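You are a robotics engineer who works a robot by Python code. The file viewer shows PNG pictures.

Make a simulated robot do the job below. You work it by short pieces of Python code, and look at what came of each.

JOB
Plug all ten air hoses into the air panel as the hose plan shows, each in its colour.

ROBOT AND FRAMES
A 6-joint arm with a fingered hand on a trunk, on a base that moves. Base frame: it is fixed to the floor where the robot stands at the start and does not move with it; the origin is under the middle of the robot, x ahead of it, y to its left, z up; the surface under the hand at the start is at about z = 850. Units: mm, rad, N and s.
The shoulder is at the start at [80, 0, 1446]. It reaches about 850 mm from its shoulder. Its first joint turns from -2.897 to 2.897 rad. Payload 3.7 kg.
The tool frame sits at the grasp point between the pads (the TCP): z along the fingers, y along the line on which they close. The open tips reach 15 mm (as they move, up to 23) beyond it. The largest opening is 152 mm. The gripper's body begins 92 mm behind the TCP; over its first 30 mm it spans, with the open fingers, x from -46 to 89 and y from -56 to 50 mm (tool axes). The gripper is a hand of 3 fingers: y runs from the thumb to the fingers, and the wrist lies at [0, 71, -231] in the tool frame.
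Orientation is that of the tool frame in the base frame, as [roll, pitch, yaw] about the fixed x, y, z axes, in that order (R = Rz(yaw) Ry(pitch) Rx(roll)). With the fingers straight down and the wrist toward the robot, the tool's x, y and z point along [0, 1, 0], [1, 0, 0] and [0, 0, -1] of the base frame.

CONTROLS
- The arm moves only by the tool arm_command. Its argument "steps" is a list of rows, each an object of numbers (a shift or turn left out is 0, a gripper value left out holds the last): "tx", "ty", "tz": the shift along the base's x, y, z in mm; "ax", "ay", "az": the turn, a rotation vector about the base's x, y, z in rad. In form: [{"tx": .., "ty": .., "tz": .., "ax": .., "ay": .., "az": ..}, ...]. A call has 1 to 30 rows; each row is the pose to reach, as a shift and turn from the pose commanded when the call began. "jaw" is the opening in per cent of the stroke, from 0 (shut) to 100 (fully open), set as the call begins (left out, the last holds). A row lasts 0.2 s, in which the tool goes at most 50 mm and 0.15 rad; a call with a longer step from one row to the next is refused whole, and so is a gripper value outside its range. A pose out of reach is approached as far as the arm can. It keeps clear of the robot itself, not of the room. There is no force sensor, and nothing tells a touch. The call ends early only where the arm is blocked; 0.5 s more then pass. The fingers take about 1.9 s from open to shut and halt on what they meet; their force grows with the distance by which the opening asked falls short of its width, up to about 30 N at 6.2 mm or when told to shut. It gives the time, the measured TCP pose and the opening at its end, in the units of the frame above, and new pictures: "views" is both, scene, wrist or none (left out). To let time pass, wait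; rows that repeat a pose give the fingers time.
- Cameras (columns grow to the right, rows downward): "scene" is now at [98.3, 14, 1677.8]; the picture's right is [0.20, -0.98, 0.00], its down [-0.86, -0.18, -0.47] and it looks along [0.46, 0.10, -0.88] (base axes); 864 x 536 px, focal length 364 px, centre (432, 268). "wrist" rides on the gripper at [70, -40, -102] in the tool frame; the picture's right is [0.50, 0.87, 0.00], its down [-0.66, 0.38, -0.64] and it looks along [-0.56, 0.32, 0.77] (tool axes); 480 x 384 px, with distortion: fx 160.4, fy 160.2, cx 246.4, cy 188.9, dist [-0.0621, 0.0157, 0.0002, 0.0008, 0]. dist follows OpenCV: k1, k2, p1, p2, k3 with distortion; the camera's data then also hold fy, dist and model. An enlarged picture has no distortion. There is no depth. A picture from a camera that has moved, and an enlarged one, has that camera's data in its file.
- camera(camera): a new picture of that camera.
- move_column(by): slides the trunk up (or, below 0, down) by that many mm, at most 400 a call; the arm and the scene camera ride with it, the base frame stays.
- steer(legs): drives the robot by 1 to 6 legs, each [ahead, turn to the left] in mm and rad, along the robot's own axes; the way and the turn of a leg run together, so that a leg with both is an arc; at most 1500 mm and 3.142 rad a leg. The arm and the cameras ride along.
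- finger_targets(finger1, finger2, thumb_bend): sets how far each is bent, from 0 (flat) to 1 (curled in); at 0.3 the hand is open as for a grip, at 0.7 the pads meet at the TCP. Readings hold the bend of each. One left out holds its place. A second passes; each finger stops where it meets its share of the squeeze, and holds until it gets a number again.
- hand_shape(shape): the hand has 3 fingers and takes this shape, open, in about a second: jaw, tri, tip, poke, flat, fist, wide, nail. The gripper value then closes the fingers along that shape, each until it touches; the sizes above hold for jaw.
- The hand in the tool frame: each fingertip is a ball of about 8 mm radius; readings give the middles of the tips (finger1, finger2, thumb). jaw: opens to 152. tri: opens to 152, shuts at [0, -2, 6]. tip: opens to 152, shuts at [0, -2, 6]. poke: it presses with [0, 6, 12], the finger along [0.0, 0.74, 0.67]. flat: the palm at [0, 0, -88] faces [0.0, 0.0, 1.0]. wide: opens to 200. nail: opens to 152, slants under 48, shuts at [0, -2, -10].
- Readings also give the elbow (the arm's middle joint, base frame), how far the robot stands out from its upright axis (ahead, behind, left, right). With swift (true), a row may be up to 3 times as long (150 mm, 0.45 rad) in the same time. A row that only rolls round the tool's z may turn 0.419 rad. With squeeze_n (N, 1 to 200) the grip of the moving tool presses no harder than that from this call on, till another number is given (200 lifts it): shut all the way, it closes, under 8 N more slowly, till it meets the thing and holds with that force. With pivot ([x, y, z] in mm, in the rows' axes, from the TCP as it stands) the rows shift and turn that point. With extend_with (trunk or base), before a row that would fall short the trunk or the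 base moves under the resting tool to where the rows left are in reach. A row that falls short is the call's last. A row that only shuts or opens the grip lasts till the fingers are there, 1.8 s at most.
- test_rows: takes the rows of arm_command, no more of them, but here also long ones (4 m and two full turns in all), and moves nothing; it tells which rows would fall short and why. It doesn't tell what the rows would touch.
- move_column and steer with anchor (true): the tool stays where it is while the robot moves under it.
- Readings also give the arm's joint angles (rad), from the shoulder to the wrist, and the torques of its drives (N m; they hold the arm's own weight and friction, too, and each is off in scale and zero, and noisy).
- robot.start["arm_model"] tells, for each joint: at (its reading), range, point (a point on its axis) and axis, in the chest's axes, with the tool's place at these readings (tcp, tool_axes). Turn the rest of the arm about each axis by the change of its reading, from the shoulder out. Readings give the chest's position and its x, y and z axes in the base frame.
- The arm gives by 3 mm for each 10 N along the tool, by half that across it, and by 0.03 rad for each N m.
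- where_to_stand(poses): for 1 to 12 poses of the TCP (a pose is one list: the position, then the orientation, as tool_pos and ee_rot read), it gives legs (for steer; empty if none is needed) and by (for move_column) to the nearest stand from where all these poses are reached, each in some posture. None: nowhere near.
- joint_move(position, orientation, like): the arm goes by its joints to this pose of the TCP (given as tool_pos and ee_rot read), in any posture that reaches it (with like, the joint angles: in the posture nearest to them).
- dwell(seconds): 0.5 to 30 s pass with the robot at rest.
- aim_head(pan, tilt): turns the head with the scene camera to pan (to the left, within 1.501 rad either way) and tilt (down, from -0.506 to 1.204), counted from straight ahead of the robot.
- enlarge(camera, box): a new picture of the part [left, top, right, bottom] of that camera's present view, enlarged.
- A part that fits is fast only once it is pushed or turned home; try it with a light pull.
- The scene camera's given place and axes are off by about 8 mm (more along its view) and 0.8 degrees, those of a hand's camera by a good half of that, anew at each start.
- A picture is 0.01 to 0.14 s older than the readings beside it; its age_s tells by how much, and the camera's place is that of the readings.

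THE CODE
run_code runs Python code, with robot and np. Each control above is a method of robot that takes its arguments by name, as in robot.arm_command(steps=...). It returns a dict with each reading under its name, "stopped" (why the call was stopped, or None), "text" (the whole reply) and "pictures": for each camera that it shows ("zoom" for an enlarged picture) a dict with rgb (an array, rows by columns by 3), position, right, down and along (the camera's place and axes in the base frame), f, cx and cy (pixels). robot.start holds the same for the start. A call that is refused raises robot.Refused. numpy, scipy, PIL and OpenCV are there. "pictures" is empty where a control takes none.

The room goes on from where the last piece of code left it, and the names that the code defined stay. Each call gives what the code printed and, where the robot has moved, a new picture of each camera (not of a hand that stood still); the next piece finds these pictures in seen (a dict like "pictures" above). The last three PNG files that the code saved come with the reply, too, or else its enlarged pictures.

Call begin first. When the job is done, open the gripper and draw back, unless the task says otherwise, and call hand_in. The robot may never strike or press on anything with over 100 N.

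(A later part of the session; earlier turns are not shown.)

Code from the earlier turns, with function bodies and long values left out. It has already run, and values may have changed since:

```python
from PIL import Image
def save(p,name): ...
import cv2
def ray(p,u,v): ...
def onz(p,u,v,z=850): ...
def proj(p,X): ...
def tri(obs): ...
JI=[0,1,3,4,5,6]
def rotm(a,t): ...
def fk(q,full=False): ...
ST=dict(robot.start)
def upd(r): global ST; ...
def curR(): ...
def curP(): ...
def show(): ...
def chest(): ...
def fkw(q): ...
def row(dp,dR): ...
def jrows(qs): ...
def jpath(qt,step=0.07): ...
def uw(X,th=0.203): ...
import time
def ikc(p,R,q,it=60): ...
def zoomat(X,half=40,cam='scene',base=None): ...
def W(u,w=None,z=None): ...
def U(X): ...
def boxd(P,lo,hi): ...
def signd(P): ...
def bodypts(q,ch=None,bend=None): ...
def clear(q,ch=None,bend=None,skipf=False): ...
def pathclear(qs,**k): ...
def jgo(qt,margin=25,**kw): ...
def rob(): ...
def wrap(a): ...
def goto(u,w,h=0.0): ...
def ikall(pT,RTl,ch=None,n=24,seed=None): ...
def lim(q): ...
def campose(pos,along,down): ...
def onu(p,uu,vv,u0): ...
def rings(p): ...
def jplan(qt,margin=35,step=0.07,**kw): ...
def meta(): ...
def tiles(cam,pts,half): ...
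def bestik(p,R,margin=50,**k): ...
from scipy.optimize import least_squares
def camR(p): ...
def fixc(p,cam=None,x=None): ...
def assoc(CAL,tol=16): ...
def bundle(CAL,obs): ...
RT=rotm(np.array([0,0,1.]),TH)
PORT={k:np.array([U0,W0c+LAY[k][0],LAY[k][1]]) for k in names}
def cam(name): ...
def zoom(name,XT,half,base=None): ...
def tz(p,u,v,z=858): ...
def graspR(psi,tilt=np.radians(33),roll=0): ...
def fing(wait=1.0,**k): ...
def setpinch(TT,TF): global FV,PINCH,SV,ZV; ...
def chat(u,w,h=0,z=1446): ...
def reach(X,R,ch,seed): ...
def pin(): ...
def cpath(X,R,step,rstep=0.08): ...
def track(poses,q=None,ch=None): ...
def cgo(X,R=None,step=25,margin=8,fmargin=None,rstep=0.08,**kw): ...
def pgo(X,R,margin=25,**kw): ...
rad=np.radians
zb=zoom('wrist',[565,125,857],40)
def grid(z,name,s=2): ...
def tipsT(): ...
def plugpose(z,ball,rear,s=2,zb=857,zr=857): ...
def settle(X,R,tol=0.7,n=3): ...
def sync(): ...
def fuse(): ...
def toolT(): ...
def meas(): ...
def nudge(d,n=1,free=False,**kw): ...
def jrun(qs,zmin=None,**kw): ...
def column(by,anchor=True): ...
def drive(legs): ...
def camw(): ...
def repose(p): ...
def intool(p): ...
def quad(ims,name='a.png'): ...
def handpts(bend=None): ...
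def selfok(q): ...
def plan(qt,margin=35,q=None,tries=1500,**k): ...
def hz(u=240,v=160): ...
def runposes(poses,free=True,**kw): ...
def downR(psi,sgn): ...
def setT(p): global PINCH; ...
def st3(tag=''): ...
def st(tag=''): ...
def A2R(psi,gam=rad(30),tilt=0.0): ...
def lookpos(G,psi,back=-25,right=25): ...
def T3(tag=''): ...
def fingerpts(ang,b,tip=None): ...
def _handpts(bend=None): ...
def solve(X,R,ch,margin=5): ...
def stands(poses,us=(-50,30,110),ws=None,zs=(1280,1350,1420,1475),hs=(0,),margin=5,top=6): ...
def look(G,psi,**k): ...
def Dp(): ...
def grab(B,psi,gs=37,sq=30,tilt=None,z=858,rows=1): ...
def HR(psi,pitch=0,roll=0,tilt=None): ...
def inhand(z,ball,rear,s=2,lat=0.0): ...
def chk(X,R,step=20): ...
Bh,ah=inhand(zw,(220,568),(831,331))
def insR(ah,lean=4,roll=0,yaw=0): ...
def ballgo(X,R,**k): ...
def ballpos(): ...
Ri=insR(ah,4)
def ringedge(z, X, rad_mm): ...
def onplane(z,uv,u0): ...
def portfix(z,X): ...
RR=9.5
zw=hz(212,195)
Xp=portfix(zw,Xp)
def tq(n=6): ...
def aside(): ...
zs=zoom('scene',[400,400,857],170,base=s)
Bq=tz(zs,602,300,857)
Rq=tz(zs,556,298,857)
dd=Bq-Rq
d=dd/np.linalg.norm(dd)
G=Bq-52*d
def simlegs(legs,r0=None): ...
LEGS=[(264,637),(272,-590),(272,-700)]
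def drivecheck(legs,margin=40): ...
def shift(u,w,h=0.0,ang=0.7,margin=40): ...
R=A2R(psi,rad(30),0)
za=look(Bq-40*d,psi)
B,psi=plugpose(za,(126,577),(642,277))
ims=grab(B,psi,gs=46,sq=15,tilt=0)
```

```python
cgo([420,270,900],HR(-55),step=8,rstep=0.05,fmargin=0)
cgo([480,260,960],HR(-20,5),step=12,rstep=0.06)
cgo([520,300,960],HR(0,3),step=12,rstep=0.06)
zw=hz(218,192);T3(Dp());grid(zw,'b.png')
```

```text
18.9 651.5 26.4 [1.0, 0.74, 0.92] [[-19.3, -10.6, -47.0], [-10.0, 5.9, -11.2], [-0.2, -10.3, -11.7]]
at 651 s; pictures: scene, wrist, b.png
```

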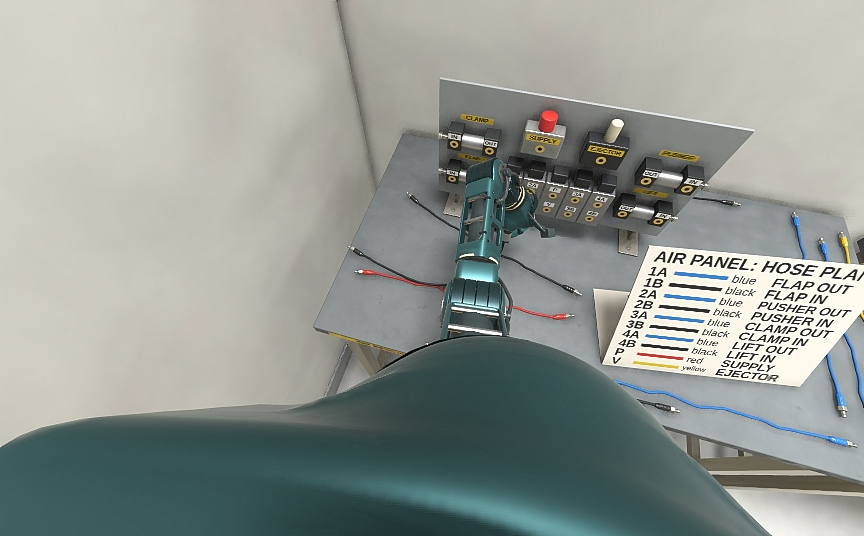

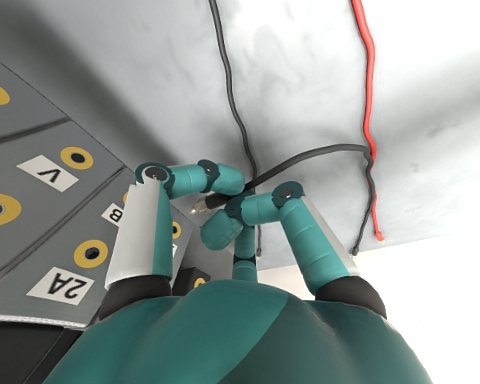

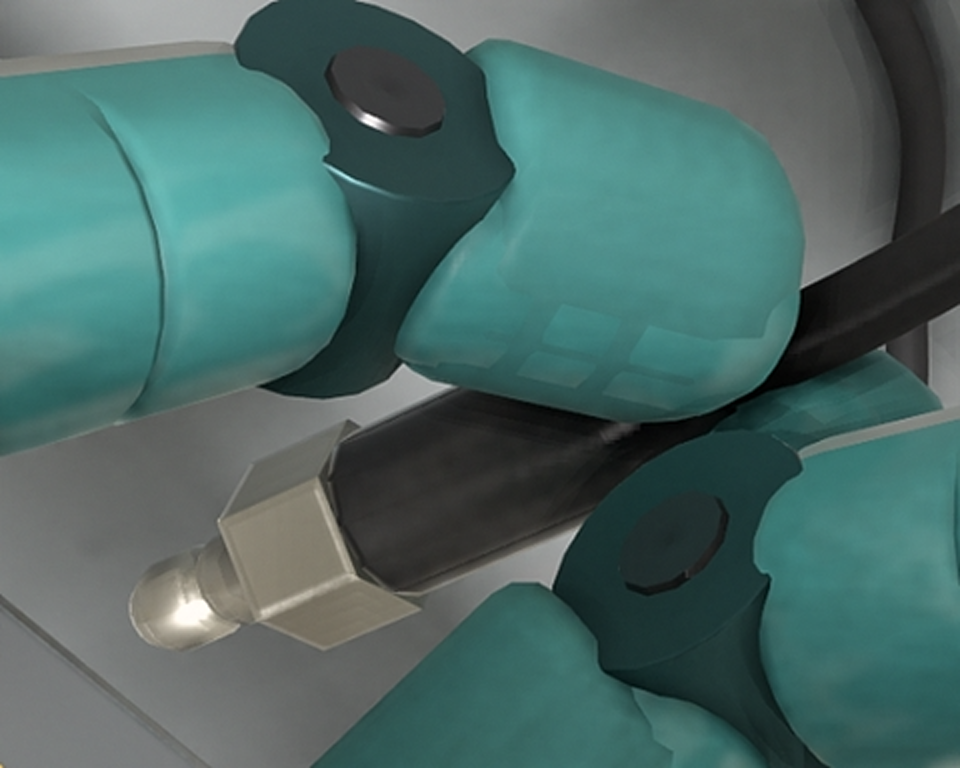

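```python
DIM=dict(hf=10.0,hr=18.6,hR=8.2,sr=7.0,sh=39.0,re=47.6,rr=4.3,nr=4.1,tip=4.2)
def frame(a):
    a=a/np.linalg.norm(a);e1=np.cross(a,[0.0,0.0,1.0]);e1/=np.linalg.norm(e1);return a,e1,np.cross(a,e1)
def plugpts(B,a,phi,Cc,D=DIM,sel=None):
    a,e1,e2=frame(a);v=Cc-B;cs=v@a;vr=v-cs*a;cr=np.linalg.norm(vr);n1=vr/cr;n2=np.cross(a,n1);P=[];T=[];K=[]
    def sil(s,r,dr,k):
        c=np.clip((r-dr*(s-cs))/cr,-0.98,0.98);sn=np.sqrt(1-c*c)
        for g in (1,-1):
            rad_=c*n1+g*sn*n2;P.append(B+s*a+r*rad_);T.append(a+dr*rad_);K.append(k)
    for s in (-1.5,-0.7,0,0.8): sil(s,D['nr'],0,0)
    for s in (-5.5,-6.5,-7.5,-8.5): sil(s,D['nr'],0,0)
    for th in np.linspace(-1.2,1.2,7):   # rim of the rounded tip, far side
        pass
    for s in np.linspace(-D['hr']-2,-D['sh']+1,10): sil(s,D['sr'],0,2)
    dr=(D['sr']-D['rr'])/(D['re']-D['sh'])
    for s in np.linspace(-D['sh']-1.2,-D['re']+1,5): sil(s,D['sr']+dr*(s+D['sh']),dr,2)
    for th in np.linspace(-1.1,1.1,5):
        rad_=np.cos(th)*n1+np.sin(th)*n2;P.append(B-D['re']*a+D['rr']*rad_);T.append(np.cross(a,rad_));K.append(3)
    vv=v/np.linalg.norm(v);ap=a-vv*(a@vv);ap/=np.linalg.norm(ap)
    for th in np.linspace(-1.0,1.0,7):
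        rad_=np.cos(th)*ap+np.sin(th)*n2;P.append(B+D['tip']*rad_);T.append(np.cross(vv,rad_));K.append(4)
    cor=[np.cos(phi+i*np.pi/3)*e1+np.sin(phi+i*np.pi/3)*e2 for i in range(7)]
    vis=[(Cc-B-0.866*D['hR']*(cor[i]+cor[i+1])/1.732)@(cor[i]+cor[i+1])/np.linalg.norm(v)/1.732 for i in range(6)]
    ok=[True]*len(P)
    for i in range(6):
        for t in (0.2,0.35,0.5,0.65,0.8):
            P.append(B-(D['hf']+(D['hr']-D['hf'])*t)*a+D['hR']*cor[i]);T.append(a);K.append(1);ok.append(max(vis[i],vis[i-1])>0.05)
            for s in (D['hf'],D['hr']):
                P.append(B-s*a+D['hR']*(cor[i]*(1-t)+cor[i+1]*t));T.append(cor[i+1]-cor[i]);K.append(1);ok.append(vis[i]>0.2)
    return np.array(P),np.array(T),np.array(K),np.array(ok)
def pj(z,P):
    c=(P-z['position'])@camR(z);return np.c_[z['cx']+z['f']*c[:,0]/c[:,2],z['cy']+z['f']*c[:,1]/c[:,2]]
def prep(z):
    im=cv2.GaussianBlur(z['rgb'].astype(np.float32),(0,0),1.0);L=np.sqrt(im)*16
    z['gx']=cv2.Sobel(L,cv2.CV_32F,1,0)/8;z['gy']=cv2.Sobel(L,cv2.CV_32F,0,1)/8
    r,g,b=im[...,0],im[...,1],im[...,2];teal=((g>r*1.22+3)&(b<g*1.12)&(b>g*0.8)).astype(np.uint8)
    teal=cv2.morphologyEx(teal,cv2.MORPH_OPEN,np.ones((3,3),np.uint8));z['occ']=cv2.dilate(teal,np.ones((7,7),np.uint8)).astype(np.float32)
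    return z
def samp(A,uv): m=(uv-0.5).astype(np.float32).reshape(-1,1,2);return cv2.remap(A,m,None,cv2.INTER_LINEAR,borderMode=cv2.BORDER_CONSTANT).reshape(uv.shape[:-1]+A.shape[2:])
def edges(z,B,a,phi,D=DIM):
    P,T,K,ok=plugpts(B,a,phi,z['position'],D);uv=pj(z,P);t=pj(z,P+0.1*T)-uv;t/=np.linalg.norm(t,axis=1)[:,None];n=np.c_[t[:,1],-t[:,0]]
    hull=cv2.convexHull(uv[K==1].astype(np.float32));front=(z['position']-B)@a<-DIM['hf']
    for i in np.where((K==0) if front else (K==2))[0]:
        if cv2.pointPolygonTest(hull,(float(uv[i,0]),float(uv[i,1])),True)>-2: ok[i]=False
    return uv,n,K,ok
def resp(z,uv,n):
    g=samp(z['gx'],uv)*n[...,:1]+samp(z['gy'],uv)*n[...,1:];gt=samp(z['gx'],uv)*n[...,1:]-samp(z['gy'],uv)*n[...,:1]
    return np.maximum(np.linalg.norm(g,axis=-1)-0.7*np.linalg.norm(gt,axis=-1),0)
def refine(z,par,x,prior,ranges=(7,5,3,2.5,2)):
    for rg in ranges:
        B,a,phi,D=par(x);uv,n,K,ok=edges(z,B,a,phi,D);ts=np.arange(-rg,rg+0.01,0.25)
        S=uv[:,None]+ts[None,:,None]*n[:,None];r=resp(z,S,np.repeat(n[:,None],len(ts),1))*np.exp(-0.5*(ts/rg)**2*0.8)
        j=r.argmax(1);m=r.max(1);tg=uv+ts[j][:,None]*n
        wt=ok*(samp(z['occ'],tg)<0.3)*np.clip((m-1.0)/5,0,1)*(np.abs(ts[j])<rg)*np.array([1,1,0.6,0.6,0.6])[K]
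        def f(x):
            B,a,phi,D=par(x);u2=pj(z,plugpts(B,a,phi,z['position'],D)[0]);return np.r_[wt*((u2-tg)*n).sum(1),prior(x)]
        x=least_squares(f,x,loss='soft_l1',f_scale=0.7,max_nfev=8).x
    e=f(x)[:len(wt)];return x,float((wt*(np.abs(e)<1.0*np.maximum(wt,1e-3))).sum()),wt
def overlay(z,B,a,phi,name=None):
    uv,n,K,ok=edges(z,B,a,phi);im=cv2.resize(z['rgb'],None,fx=2,fy=2,interpolation=cv2.INTER_CUBIC)
    for p in uv[ok]: cv2.circle(im,(int(round(p[0]*2-0.5)),int(round(p[1]*2-0.5))),2,(255,0,255),-1)
    if name: Image.fromarray(im).save(name)
    return im
def tabcam(z):
    o=dict(z);o['position']=U(z['position']);o['right'],o['down'],o['along']=(RT.T@camR(z)).T;return o
keys=['hf','hr','hR','sr','sh','re','rr','nr','tip']
for zz,b_,r_ in ((za,(126,577),(642,277)),(zb,(657,634),(392,208))):
    B,ps=plugpose(zz,b_,r_);z=prep(tabcam(zz));best=None
    def par(x): 
        D=dict(DIM);D.update(zip(keys[1:],x[5:]));return np.array([x[0],x[1],857.]),np.array([np.cos(x[2]),np.sin(x[2]),x[4]]),x[3],D
    for ph in np.arange(0,1.04,0.175):
        x0=np.r_[B[:2],ps,ph,0,[DIM[k] for k in keys[1:]]]
        x,sc,wt=refine(z,par,x0,lambda x:np.r_[x[4]*50,(x[5:]-x0[5:])*1.0])
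        if best is None or sc>best[1]: best=(x,sc)
    x=best[0];print(best[1],x[:5],dict(zip(keys[1:],x[5:].round(2))))
    B_,a_,ph_,D_=par(x);overlay(z,B_,a_,ph_,'a.png' if zz is za else 'b.png')
```

```text
ball [412.2 226.1 857. ] len 47.8 psi -76.3
65.34150004893976 [412.436 225.851  -1.324   0.818   0.007] {'hr': np.float64(19.19), 'hR': np.float64(7.48), 'sr': np.float64(6.51), 'sh': np.float64(39.68), 're': np.float64(47.69), 'rr': np.float64(4.24), 'nr': np.float64(3.44), 'tip': np.float64(3.94)}
ball [566.6  94.4 857. ] len 47.9 psi -90.4
68.50400494313693 [566.625  94.371  -1.567   0.055   0.002] {'hr': np.float64(18.81), 'hR': np.float64(7.23), 'sr': np.float64(6.38), 'sh': np.float64(39.45), 're': np.float64(47.77), 'rr': np.float64(3.96), 'nr': np.float64(3.54), 'tip': np.float64(3.64)}
at 651 s; pictures: a.png, b.png
```

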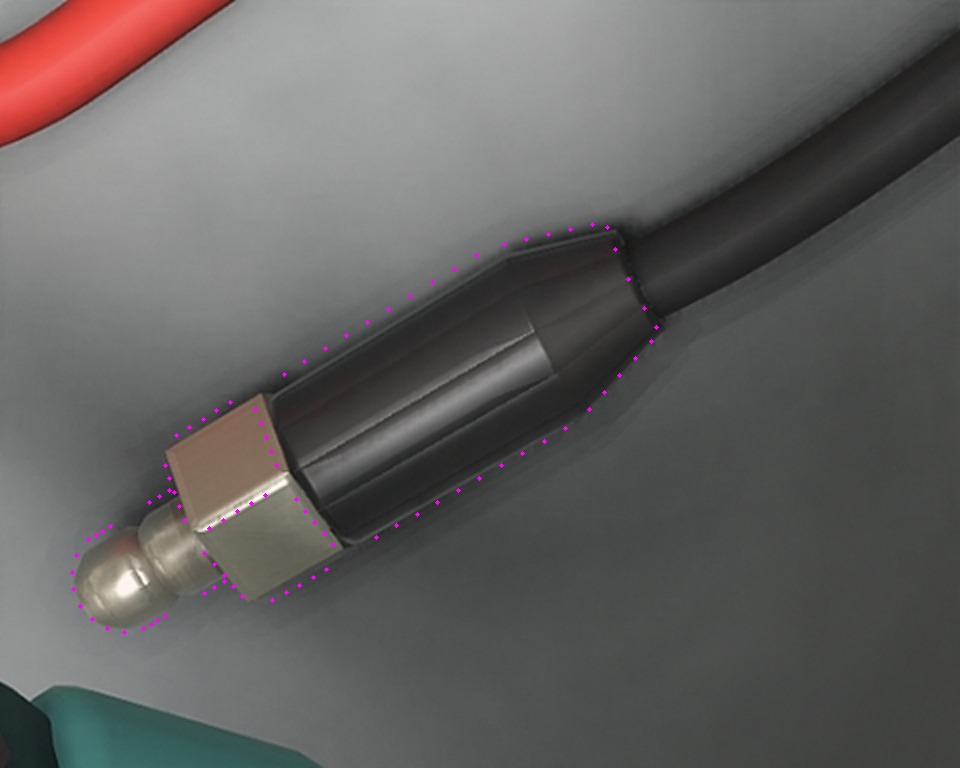

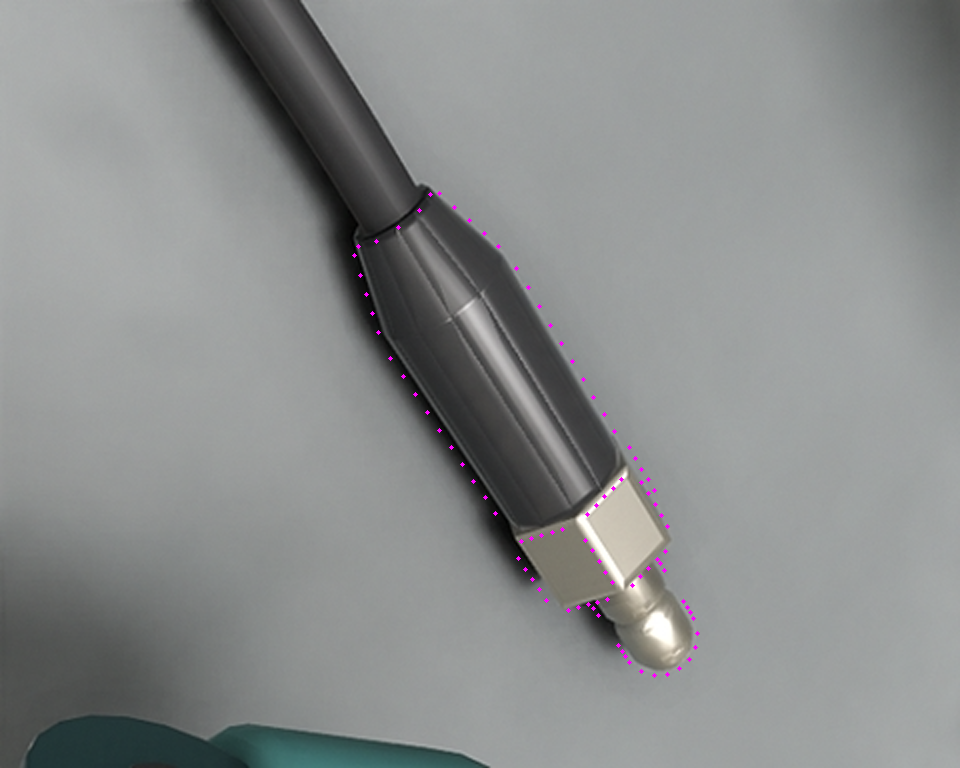

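```python
DIM.update(hr=19.0,hR=7.45,sr=6.48,sh=39.6,re=47.7,rr=4.1,nr=3.5,tip=3.85)
def coarse(z,cands,span,step=2):
    out=[];offs=np.array([(x,y) for x in range(-span,span+1,step) for y in range(-span,span+1,step)],float)
    for B,a,phi in cands:
        uv,n,K,ok=edges(z,B,a,phi);uv,n=uv[ok],n[ok];S=uv[None]+offs[:,None]
        r=np.minimum(resp(z,S,np.broadcast_to(n,S.shape)),6)*(samp(z['occ'],S)<0.3);sc=r.sum(1);j=sc.argmax()
        dep=(B-z['position'])@z['along'];out.append((sc[j],offs[j],B,a,phi))
    out.sort(key=lambda t:-t[0]);return out
def fit_table(zz,B0,psi0,name='a.png',dpsi=21,span=70,zb=856.6):
    z=prep(tabcam(zz));B0=np.array([B0[0],B0[1],zb]);cands=[]
    for dp in np.arange(-dpsi,dpsi+1,3):
        a=np.array([np.cos(psi0+rad(dp)),np.sin(psi0+rad(dp)),0]);a0=np.array([np.cos(psi0),np.sin(psi0),0])
        for ph in (0,0.35,0.7): cands.append((B0-20*a0+20*a,a,ph))
    best=None
    def par(x): return np.array([x[0],x[1],zb+x[5]]),np.array([np.cos(x[2]),np.sin(x[2]),x[4]])/np.hypot(1,x[4]),x[3],DIM
    for sc,off,B,a,ph in coarse(z,cands,span,3)[:5]:
        uv=pj(z,(B-20*a)[None])[0]+off;o,dd=ray(z,*uv);M=o+dd*(zb-o[2])/dd[2];B=M+20*a
        x,s,wt=refine(z,par,np.r_[B[:2],np.arctan2(a[1],a[0]),ph,0,0],lambda x:np.r_[x[4]*60,x[5]*4],(9,6,4,2.5,2))
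        if best is None or s>best[1]: best=(x,s)
    x=best[0];B,a,ph,_=par(x);im=overlay(z,B,a,ph);Image.fromarray(im).resize((640,512)).save(name)
    print('table fit',B.round(1),'psi',np.degrees(x[2]).round(1),'pitch',np.degrees(x[4]).round(1),'score',round(best[1]));return B,x[2]
def hdir(yaw,tilt): return np.array([-np.cos(yaw)*np.cos(tilt),-np.sin(yaw)*np.cos(tilt),np.sin(tilt)])
def fit_hand(zz,gs=45,prev=None,name='b.png',quiet=False):
    z=prep(intool(zz));t=np.array(ST['fingertips']);M=(t[1]+t[2])/2;S=t[1]-t[2];S/=np.linalg.norm(S)
    def par(x): return x[:3],hdir(x[3],x[4]),x[5],DIM
    def prior(x):
        a=hdir(x[3],x[4]);Q=x[:3]+a*((M-x[:3])@a);return np.r_[(Q-M)@S/0.8,((Q-M)[2]-3.5)/2.5]
    if prev is None:
        cands=[(M+[0,0,3.5]+gs*hdir(rad(y),rad(tl)),hdir(rad(y),rad(tl)),ph) for y in (24,30,36) for tl in (-6,0,6) for ph in (0,0.26,0.52,0.79)];starts=[]
        for sc,off,B,a,ph in coarse(z,cands,44,2)[:6]:
            uv=pj(z,B[None])[0]+off;o,dd=ray(z,*uv);B=o+dd*np.linalg.norm(B-o);starts.append(np.r_[B,np.arctan2(-a[1],-a[0]),np.arcsin(a[2]),ph])
    else: starts=[prev]
    best=None
    for x0 in starts:
        x,s,wt=refine(z,par,x0,prior,(9,6,4,3,2.5,2))
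        if best is None or s>best[1]: best=(x,s)
    x=best[0];B,a,ph,_=par(x);Q=B+a*((M-B)@a)
    if name: Image.fromarray(overlay(z,B,a,ph)).resize((720,576)).save(name)
    if not quiet: print('hand fit',B.round(1),'yaw',np.degrees(x[3]).round(1),'tilt',np.degrees(x[4]).round(1),'gs',((B-M)@a).round(1),'off',(Q-M).round(1),'score',round(best[1]))
    return x,best[1]
t0=time.time();fit_table(za,Bq,psi+0.1);print(time.time()-t0)
hx,_=fit_hand(zw);print(time.time()-t0)
```

```text
Traceback (most recent call last):
  File "code95", line 16, in fit_table
    for sc,off,B,a,ph in coarse(z,cands,span,3)[:5]:
                         ~~~~~~^^^^^^^^^^^^^^^^
  File "code95", line 6, in coarse
    r=np.minimum(resp(z,S,np.broadcast_to(n,S.shape)),6)*(samp(z['occ'],S)<0.3);sc=r.sum(1);j=sc.argmax()
                 ~~~~^^^^^^^^^^^^^^^^^^^^^^^^^^^^^^^^
  File "code94", line 47, in resp
    g=samp(z['gx'],uv)*n[...,:1]+samp(z['gy'],uv)*n[...,1:];gt=samp(z['gx'],uv)*n[...,1:]-samp(z['gy'],uv)*n[...,:1]
      ~~~~^^^^^^^^^^^^
  File "code94", line 39, in samp
    def samp(A,uv): m=(uv-0.5).astype(np.float32).reshape(-1,1,2);return cv2.remap(A,m,None,cv2.INTER_LINEAR,borderMode=cv2.BORDER_CONSTANT).reshape(uv.shape[:-1]+A.shape[2:])
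                                                                         ~~~~~~~~~^^^^^^^^^^^^^^^^^^^^^^^^^^^^^^^^^^^^^^^^^^^^^^^^^^^^^^^^^^
cv2.error: OpenCV(4.12.0) /io/opencv/modules/imgproc/src/imgwarp.cpp:1713: error: (-215:Assertion failed) dst.cols < SHRT_MAX && dst.rows < SHRT_MAX && src.cols < SHRT_MAX && src.rows < SHRT_MAX in function 'remap'
at 651 s; pictures: none, as the robot has not moved
```

```python
def samp(A,uv):
    m=(uv-0.5).astype(np.float32);m=m.reshape(m.shape[0],-1,2)
    return cv2.remap(A,np.ascontiguousarray(m),None,cv2.INTER_LINEAR,borderMode=cv2.BORDER_CONSTANT).reshape(uv.shape[:-1]+A.shape[2:])
t0=time.time();fit_table(za,Bq,psi+0.1);print(time.time()-t0)
hx,_=fit_hand(zw);print(time.time()-t0)
```

```text
table fit [412.5 225.9 856.9] psi -75.9 pitch 0.7 score 63
6.905669689178467
hand fit [-47.3 -27.3  -7.8] yaw 30.6 tilt -1.5 gs 49.0 off [-0.  -0.2  4.9] score 53
12.386330842971802
at 651 s; pictures: a.png, b.png
```

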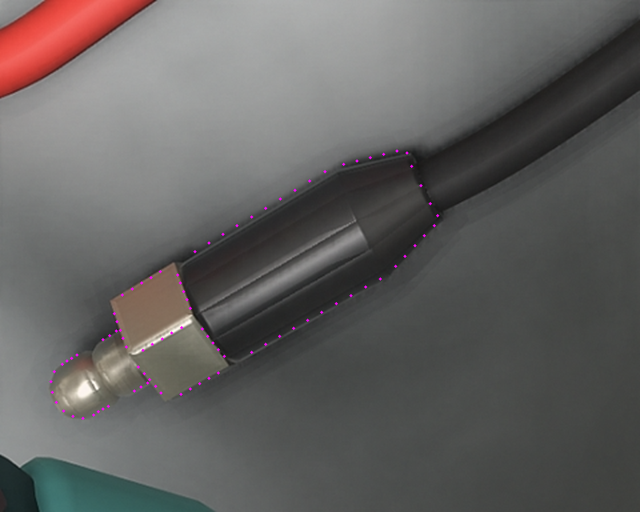

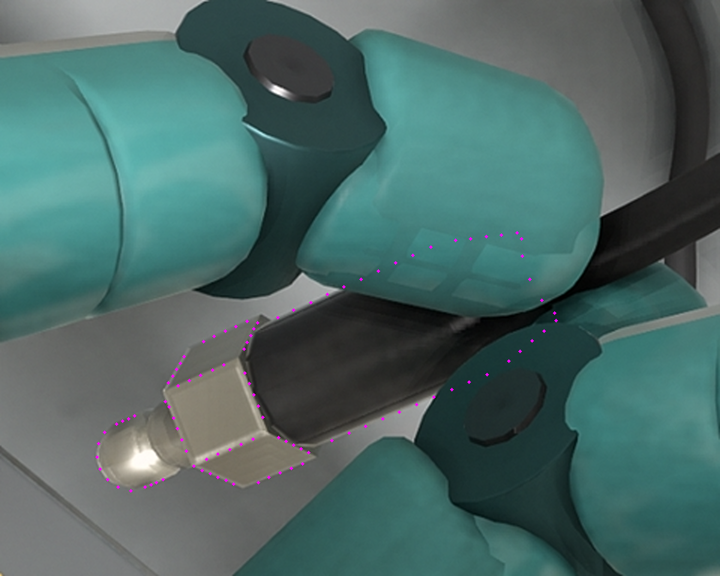

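```python
def sethand(x):
    global Bh,ah,hx
    hx=x;Bh=x[:3].copy();ah=hdir(x[3],x[4])
sethand(hx);column(-130)
def lineup(port,lean=2,roll=0,yaw=0,margin=-8):
    global Ri,Xp
    Ri=insR(ah,lean,roll,yaw)
    ballgo(PORT[port]+[-22,0,0],Ri,step=12,margin=0,fmargin=0);upd(robot.dwell(seconds=0.5))
    z=hz(205,200);Xp=portfix(z,PORT[port]);assert Xp is not None and np.linalg.norm(Xp-PORT[port])<12
    x,s=fit_hand(z,prev=hx);sethand(x);Ri=insR(ah,lean,roll,yaw)
    ballgo(Xp+[-11,0,0],Ri,step=4,margin=margin,fmargin=-25,free=False)
    z=hz(205,200);X=portfix(z,Xp)
    if X is not None and np.linalg.norm(X-Xp)<3: Xp=X
    ballgo(Xp+[-7,0,0],Ri,step=4,margin=margin,fmargin=-25,free=False)
def force(t0):
    q=np.array(ST['joint angles']);p,R,pts,axs=fk(q,True);c,C=chest();X=p+R@Bh
    J=np.cross(axs,X-pts)/1000@C.T@RT;w=np.array([0.6,0.6,0.6,1,1,1.]);dt=np.array(ST['joint torques'])[JI]-t0
    return np.linalg.lstsq(np.vstack([J*w[:,None],0.03*np.eye(3)]),np.r_[dt*w,0,0,0],rcond=None)[0]
def push(n,step=2,fmax=22):
    ims=[]
    for i in range(n):
        nudge([step,0,0]);z=hz(205,200);ims.append(z['rgb']);F=force(tq0)
        print('cmd',(ballpos()-Xp).round(1),'F',F.round(0),'D',Dp(),ST['fingertips'][1:])
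        if np.linalg.norm(F)>fmax: break
    return ims
lineup('1B');tq0=tq(3);ims=push(9);quad(ims[-6:])
```

```text
ring [618.1 320.3 953.8] 35 0.01
hand fit [-47.2 -27.3  -7.3] yaw 30.6 tilt -0.2 gs 49.0 off [ 0.1 -0.1  4.4] score 49
ring [618.  320.3 954.3] 65 0.11
cmd [-5. -0.  0.] F [ 1. -0. -0.] D 18.9 [[-10.0, 5.9, -11.2], [-0.2, -10.3, -11.7]]
cmd [-3. -0.  0.] F [0. 0. 0.] D 18.9 [[-10.0, 5.9, -11.2], [-0.2, -10.3, -11.7]]
cmd [-1. -0.  0.] F [ 1. -1. -0.] D 18.9 [[-10.0, 5.9, -11.2], [-0.2, -10.3, -11.7]]
cmd [ 1. -0.  0.] F [ 4. -0.  0.] D 18.9 [[-10.0, 5.9, -11.2], [-0.2, -10.3, -11.7]]
cmd [ 3. -0.  0.] F [ 6. -1.  1.] D 18.9 [[-10.0, 5.9, -11.2], [-0.2, -10.3, -11.7]]
cmd [ 5. -0.  0.] F [ 4. -0.  1.] D 18.9 [[-10.0, 5.9, -11.2], [-0.2, -10.3, -11.7]]
cmd [ 7. -0.  0.] F [ 6. -0.  1.] D 18.9 [[-10.0, 5.9, -11.2], [-0.2, -10.3, -11.7]]
cmd [ 9. -0.  0.] F [9. 0. 1.] D 18.9 [[-10.0, 5.9, -11.2], [-0.2, -10.3, -11.7]]
cmd [11. -0.  0.] F [12.  1.  1.] D 18.9 [[-10.0, 5.9, -11.2], [-0.2, -10.3, -11.7]]
at 663 s; pictures: scene, wrist, b.png, a.png
```

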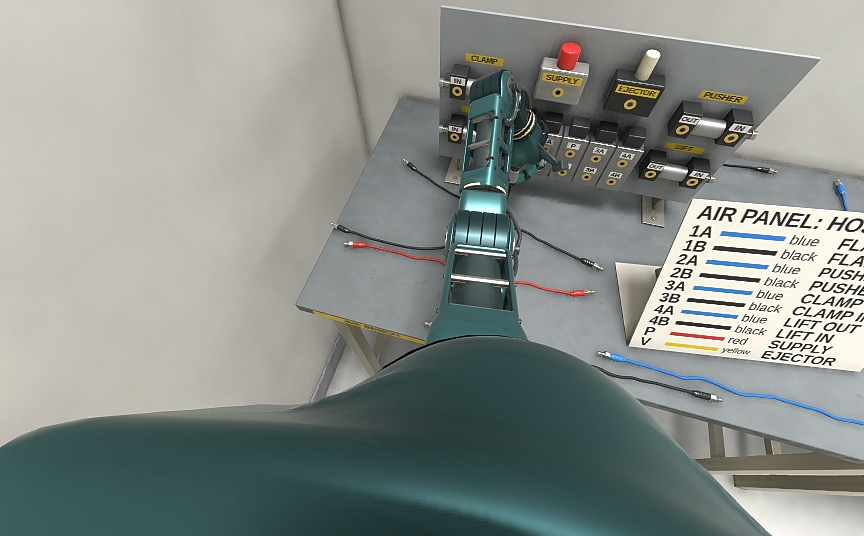

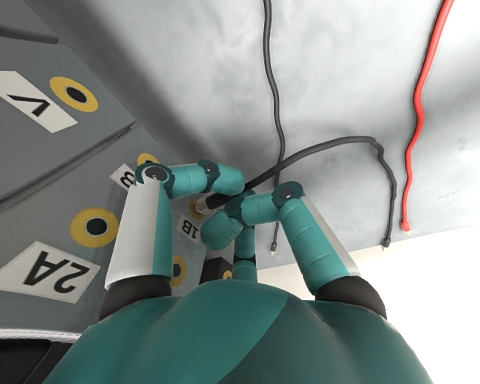

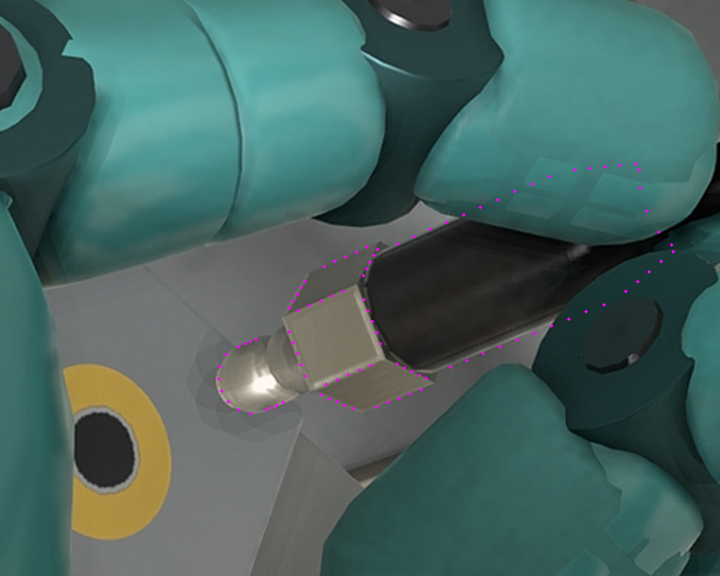

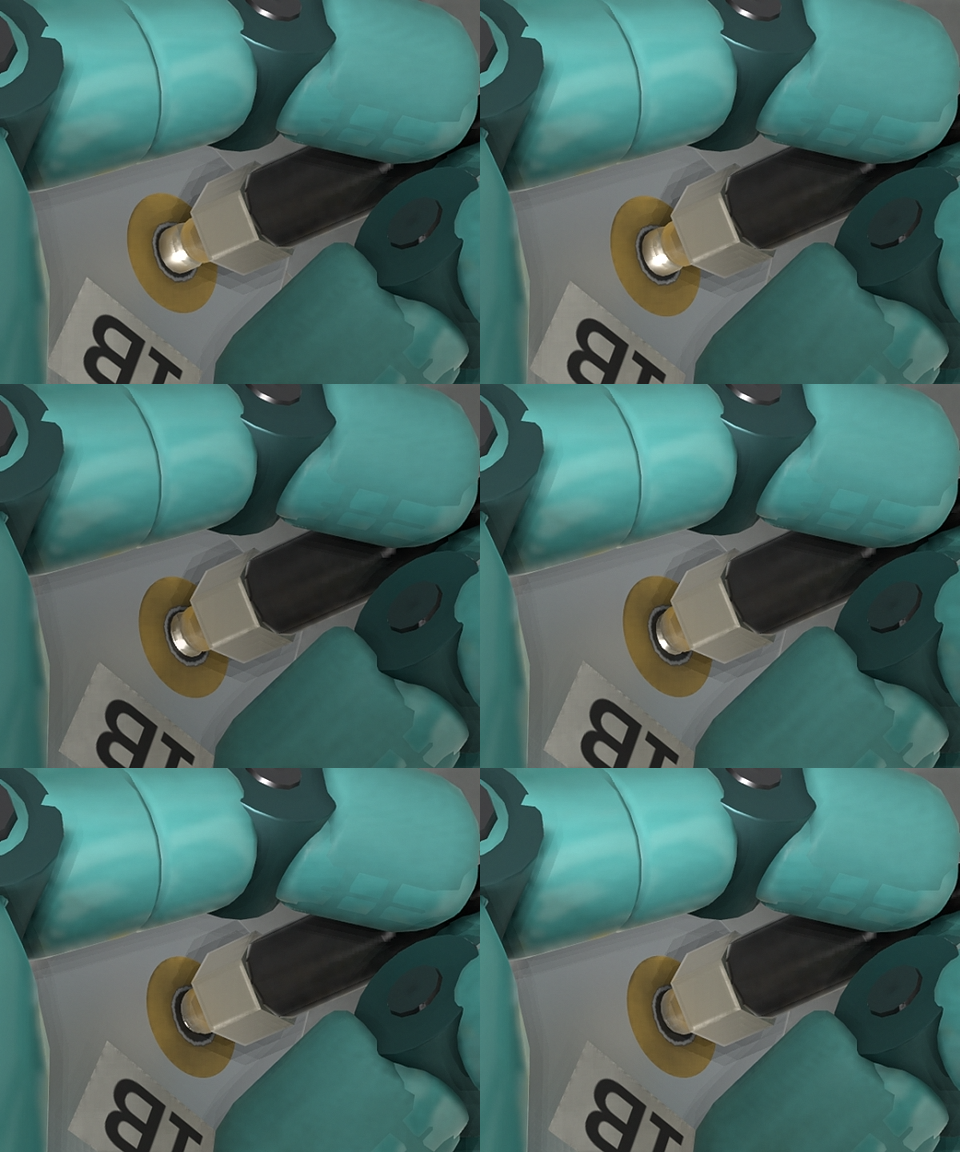

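```python
def depth(z):
    # how far the hand really got: slide the known ring along u until it fits the picture
    best=None
    for lag in np.arange(-2,16,1.0):
        X=Xp+[lag,0,0];e=ringedge(z,X,RR)
        if len(e)<14: continue
        s=least_squares(lambda x:np.r_[np.linalg.norm(onplane(z,e,x[0])[:,1:]-x[1:],axis=1)-RR,(x[1:]-Xp[1:])*0.1],X,loss='cauchy',f_scale=0.1);n=(np.abs(s.fun[:-2])<0.12).sum()
        if best is None or n>best[0]: best=(n,s.x)
    if best is None: return None
    return (ballpos()-best[1]).round(1),int(best[0])
def push(n,step=2,fmax=26):
    ims=[]
    for i in range(n):
        nudge([step,0,0]);z=hz(205,200);ims.append(z['rgb']);F=force(tq0)
        print('cmd',(ballpos()-Xp).round(1),'real',depth(z),'F',F.round(0),'D',Dp(),ST['fingertips'][1:])
        if np.linalg.norm(F)>fmax: break
    return ims
ims=push(6);quad(ims[-6:])
```

```text
cmd [13. -0.  0.] real (array([ 4.4, -0.6, -0.8]), 52) F [15. -0.  0.] D 18.9 [[-10.0, 5.9, -11.2], [-0.2, -10.3, -11.7]]
cmd [15. -0.  0.] real (array([ 4.7, -0.6, -0.8]), 52) F [18. -0. -0.] D 18.9 [[-10.0, 5.9, -11.2], [-0.2, -10.3, -11.7]]
cmd [17. -0.  0.] real (array([ 5.4, -0.7, -0.7]), 50) F [19.  1.  1.] D 18.9 [[-10.0, 5.9, -11.2], [-0.2, -10.3, -11.7]]
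cmd [19. -0.  0.] real (array([ 6.6, -0.4, -0.5]), 47) F [24.  0. -0.] D 18.9 [[-10.0, 5.9, -11.2], [-0.2, -10.3, -11.7]]
cmd [21. -0.  0.] real (array([10.2, -0.2,  0.6]), 30) F [21. -1. -0.] D 18.9 [[-10.0, 5.9, -11.2], [-0.2, -10.3, -11.7]]
cmd [23. -0.  0.] real (array([10.4, -0.2,  0.5]), 33) F [25. -1. -1.] D 18.9 [[-10.0, 5.9, -11.2], [-0.2, -10.3, -11.7]]
at 666 s; pictures: scene, wrist, a.png
```

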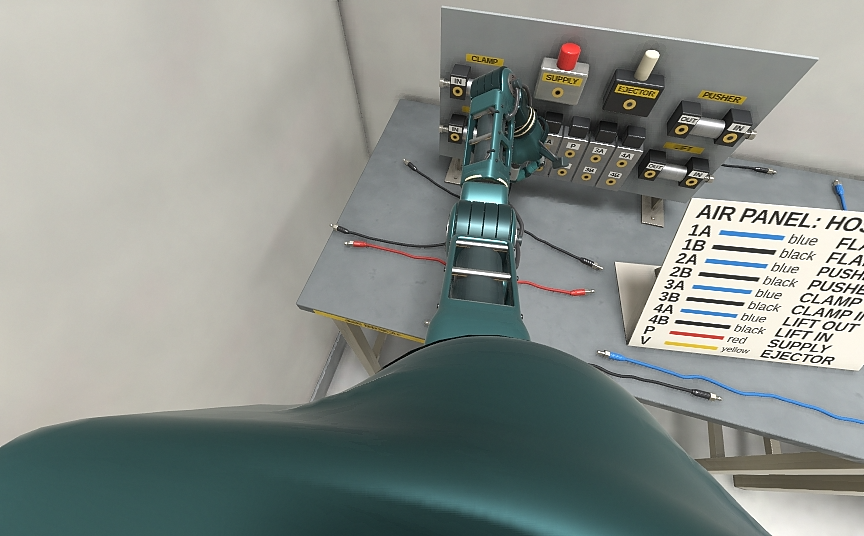

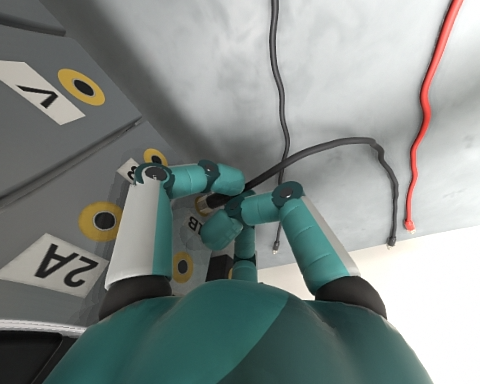

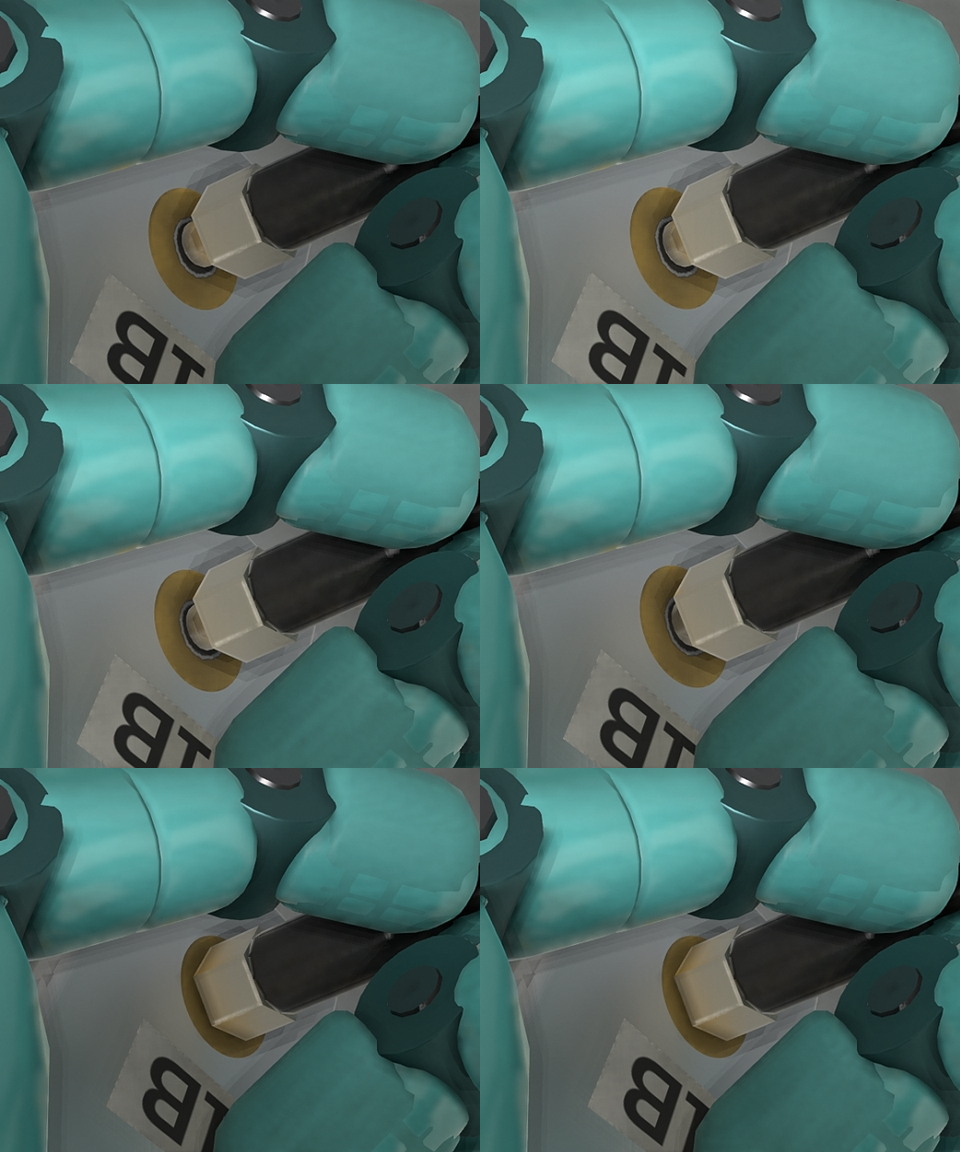

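```python
def finish(lift=(-25,0,70),pull=4.5):
    d0=(ballpos()-Xp)[0];nudge([10-d0,0,0],4);z0=hz(205,200);print('neutral',depth(z0),force(tq0).round(0))
    nudge([-pull,0,0],3);z1=hz(205,200);print('pull',depth(z1),force(tq0).round(0),Dp())
    nudge([pull,0,0],2)
    fing(finger2=0.6,thumb_bend=0.57);T3(Dp());z2=hz(205,200)
    nudge([-4,0,0]);nudge([0,0,30],3);nudge(np.array(lift)-[0,0,30],3,free=True)
    z3=zoom('wrist',Xp-[15,0,0],40);quad([z0['rgb'],z1['rgb'],z2['rgb'],z3['rgb']])
finish()
```

```text
neutral (array([ 9.7, -0.5,  1.2]), 34) [ 0. -2.  0.]
pull (array([ 8.7, -0.4,  1.4]), 35) [-7.  1.  1.] 18.9
43.1 671.2 37.6 [1.0, 0.63, 0.57] [[-19.3, -10.6, -47.0], [-19.8, 11.7, 2.4], [-0.2, -26.5, -0.9]]
at 674 s; pictures: scene, wrist, a.png
```

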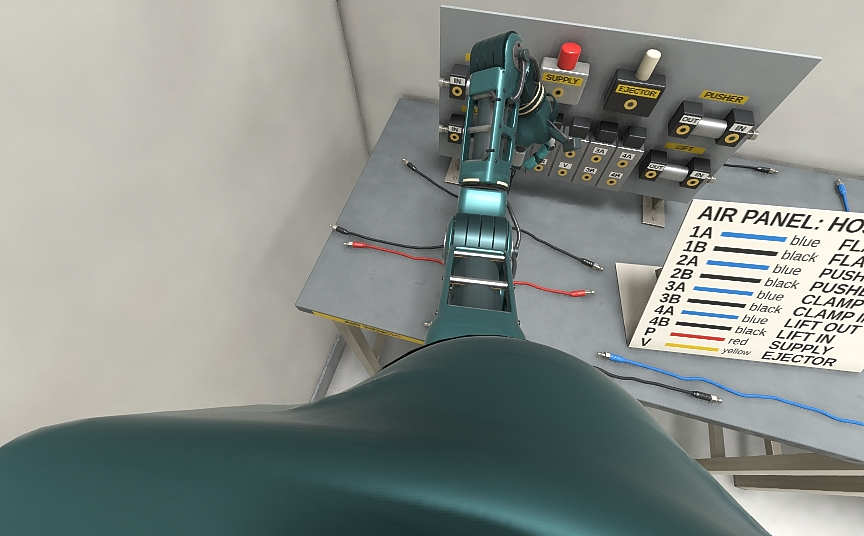

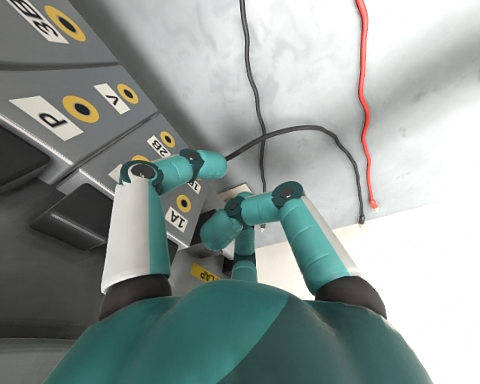

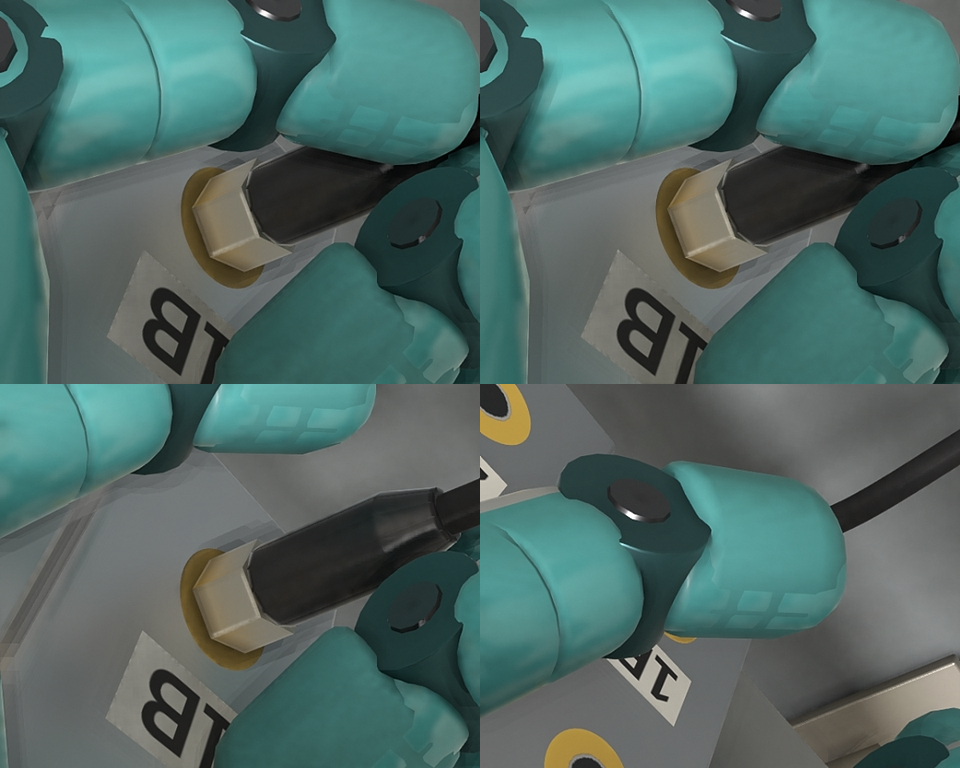

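```python
def prehand(j=11):
    upd(robot.arm_command(steps=[{}]*4,jaw=j,squeeze_n=200));fing(finger1=1.0,wait=1)
    if ST['bend'][0]<0.97: fing(finger1=1.0,wait=1)
    T3(Dp())
nudge([-50,0,40],3,free=True);prehand()
zs=zoom('scene',[430,600,857],50);save(zs,'a.png')
def stands(poses,us=(-50,30,110),ws=None,zs=(1200,1270,1340,1410,1475),hs=(0,),margin=-3,top=6,j7=None):
    ws=ws or (rob()[1],);out=[]
    for u in us:
      for w in ws:
        for h in hs:
          if min(np.hypot(u-a,w-b) for a,b in LEGS)<370: continue
          for z in zs:
            ch=chat(u,w,h,z);m=9;qs=[]
            for X,R in poses:
                b=solve(np.array(X,float),R,ch,margin)
                if b is None or (j7 and not qs and b[1][6]*j7<0): m=-1;break
                m=min(m,b[0]);qs.append(b[1])
            if m>0: out.append((round(m,2),u,round(w),h,z,qs[0].round(2)))
    out.sort(key=lambda a:-a[0])
    for o in out[:top]: print(o)
    return out
def inspose(n,roll=0,lean=2): return PORT[n]+[-37,0,4],HR(0,lean,roll,0)
o=stands([([435,610,858],HR(88)),inspose('FLAP IN')],us=(-50,20,80),ws=(200,300),j7=-1)
```

```text
30.8 678.6 26.8 [1.0, 0.71, 0.57] [[-18.4, -11.2, -47.3], [-15.0, 9.0, -9.5], [0.2, -17.7, -10.9]]
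(0.29, 20, 300, 0, 1475, array([-0.78,  0.29,  0.  ,  1.11, -0.28, -0.74, -2.71]))
(0.25, 20, 200, 0, 1410, array([-0.94,  0.52,  0.  ,  0.98, -0.37, -0.89, -2.55]))
(0.24, 80, 200, 0, 1475, array([-1.05,  0.47,  0.  ,  0.81, -0.53, -0.74, -2.28]))
(0.24, 80, 300, 0, 1475, array([-0.9 ,  0.16,  0.  ,  1.3 , -0.36, -0.83, -2.57]))
(0.21, 20, 300, 0, 1410, array([-0.78,  0.25,  0.  ,  1.41, -0.22, -1.  , -2.79]))
(0.2, -50, 200, 0, 1270, array([-0.82,  0.69,  0.  ,  1.2 , -0.23, -1.23, -2.8 ]))
at 679 s; pictures: scene, wrist, a.png
```

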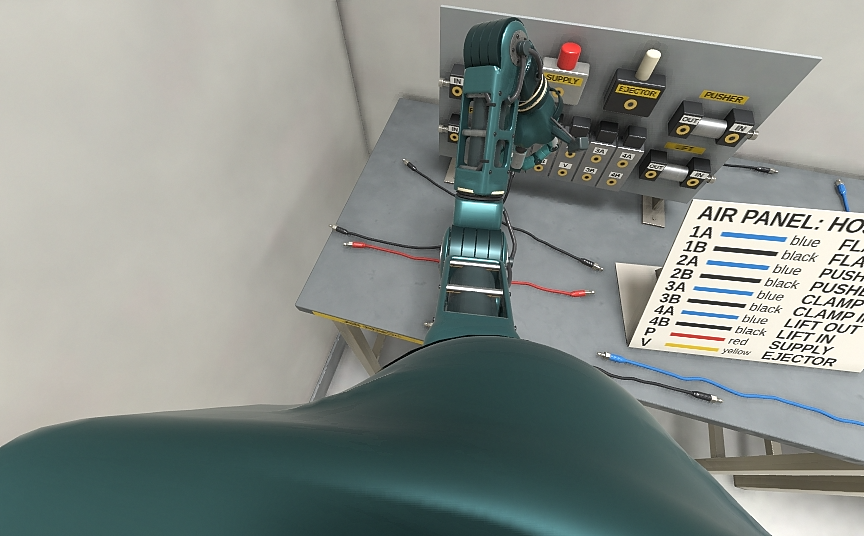

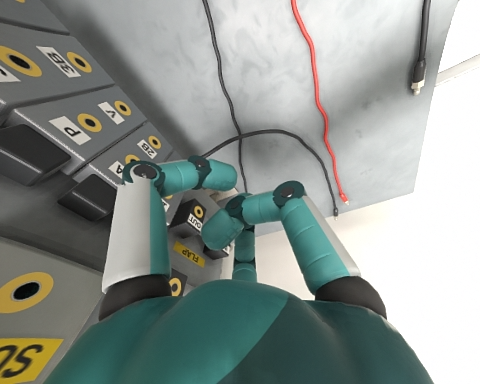

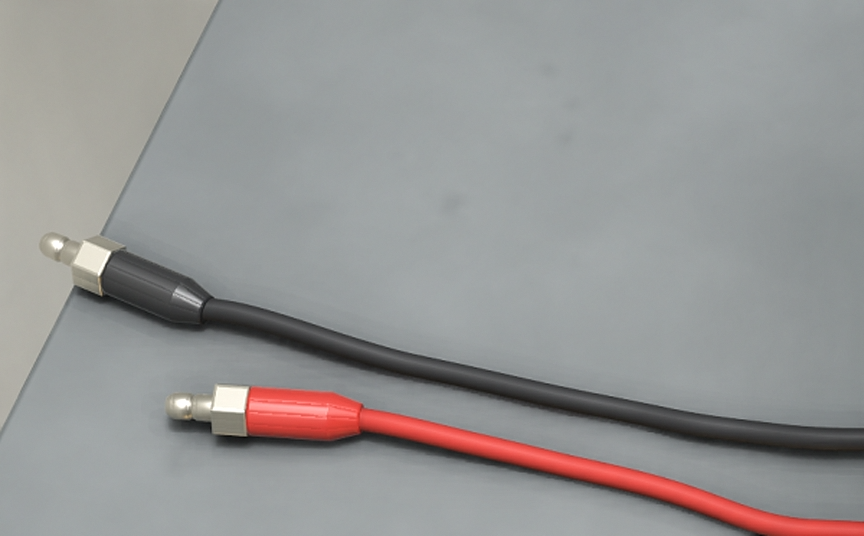

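```python
def rough(z,b,r,zz=856.6):
    B=tz(z,*b,zz);R_=tz(z,*r,zz);dd=B-R_;ps=np.arctan2(dd[1],dd[0]);print('rough',B.round(1),np.degrees(ps).round(1),np.linalg.norm(dd).round(1));return B,ps
Bq,psi=rough(zs,(56,246),(206,310))
cgo([400,420,1060],HR(20));column(130,anchor=False);shift(20,306)
def look(B,psi,name='a.png',**k):
    d=np.array([np.cos(psi),np.sin(psi),0]);G=B-35*d;R=A2R(psi,rad(30),0);X=lookpos(G,psi,-32,-25)
    try: cgo(X+[0,0,40],R,rstep=0.1,**k)
    except AssertionError as e: print('cart:',e);pgo(X+[0,0,40],R)
    cgo(X,R);z=repose(zoom('wrist',B-22*d,40));global ZT;ZT=z
    return fit_table(z,B,psi,name)
B,psi=look(Bq,psi);show()
```

```text
rough [410.1 701.3 856.6] 79.5 48.2
Traceback (most recent call last):
  File "code101", line 4, in <module>
    cgo([400,420,1060],HR(20));column(130,anchor=False);shift(20,306)
    ~~~^^^^^^^^^^^^^^^^^^^^^^^
  File "code30", line 26, in cgo
    poses=cpath(X,R,step,rstep);qs=track(poses)
                                   ~~~~~^^^^^^^
  File "code30", line 14, in track
    assert e<1.0,('unreachable',p.round(),q2.round(2),e)
           ^^^^^
AssertionError: ('unreachable', array([ 478.,  336., 1054.]), array([-0.2 ,  0.81,  0.  ,  1.67, -0.72, -2.01, -2.43]), np.float64(2.682716765666937))
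at 679 s; pictures: none, as the robot has not moved
```

```python
column(135);cgo([400,420,1060],HR(20));shift(20,306)
def look(B,psi,name='a.png',**k):
    d=np.array([np.cos(psi),np.sin(psi),0]);G=B-35*d;R=A2R(psi,rad(30),0);X=lookpos(G,psi,-32,-25)
    try: cgo(X+[0,0,40],R,rstep=0.1,**k)
    except AssertionError as e: print('cart:',e);pgo(X+[0,0,40],R)
    cgo(X,R);z=repose(zoom('wrist',B-22*d,40));global ZT;ZT=z
    return fit_table(z,B,psi,name)
B,psi=look(Bq,psi);show()
```

```text
rob [ 21.2  304.64  -0.01]
table fit [405.2 701.4 856.6] psi 81.6 pitch 1.8 score 70
{'time': 688.3, 'tool_pos': [245.8, 754.8, 894.1], 'ee_rot': [3.141, -0.002, -1.04], 'opening': 26.8, 'bend': [1.0, 0.71, 0.57], 'joint angles': [-1.038, 0.396, 0.0, 1.243, -0.478, -1.117, -2.353], 'robot x, y, heading': [-37.1, 303.1, 0.186], 'chest position': [-38.8, 302.8, 1443.5], 'stopped': None}
at 688 s; pictures: scene, wrist, a.png
```

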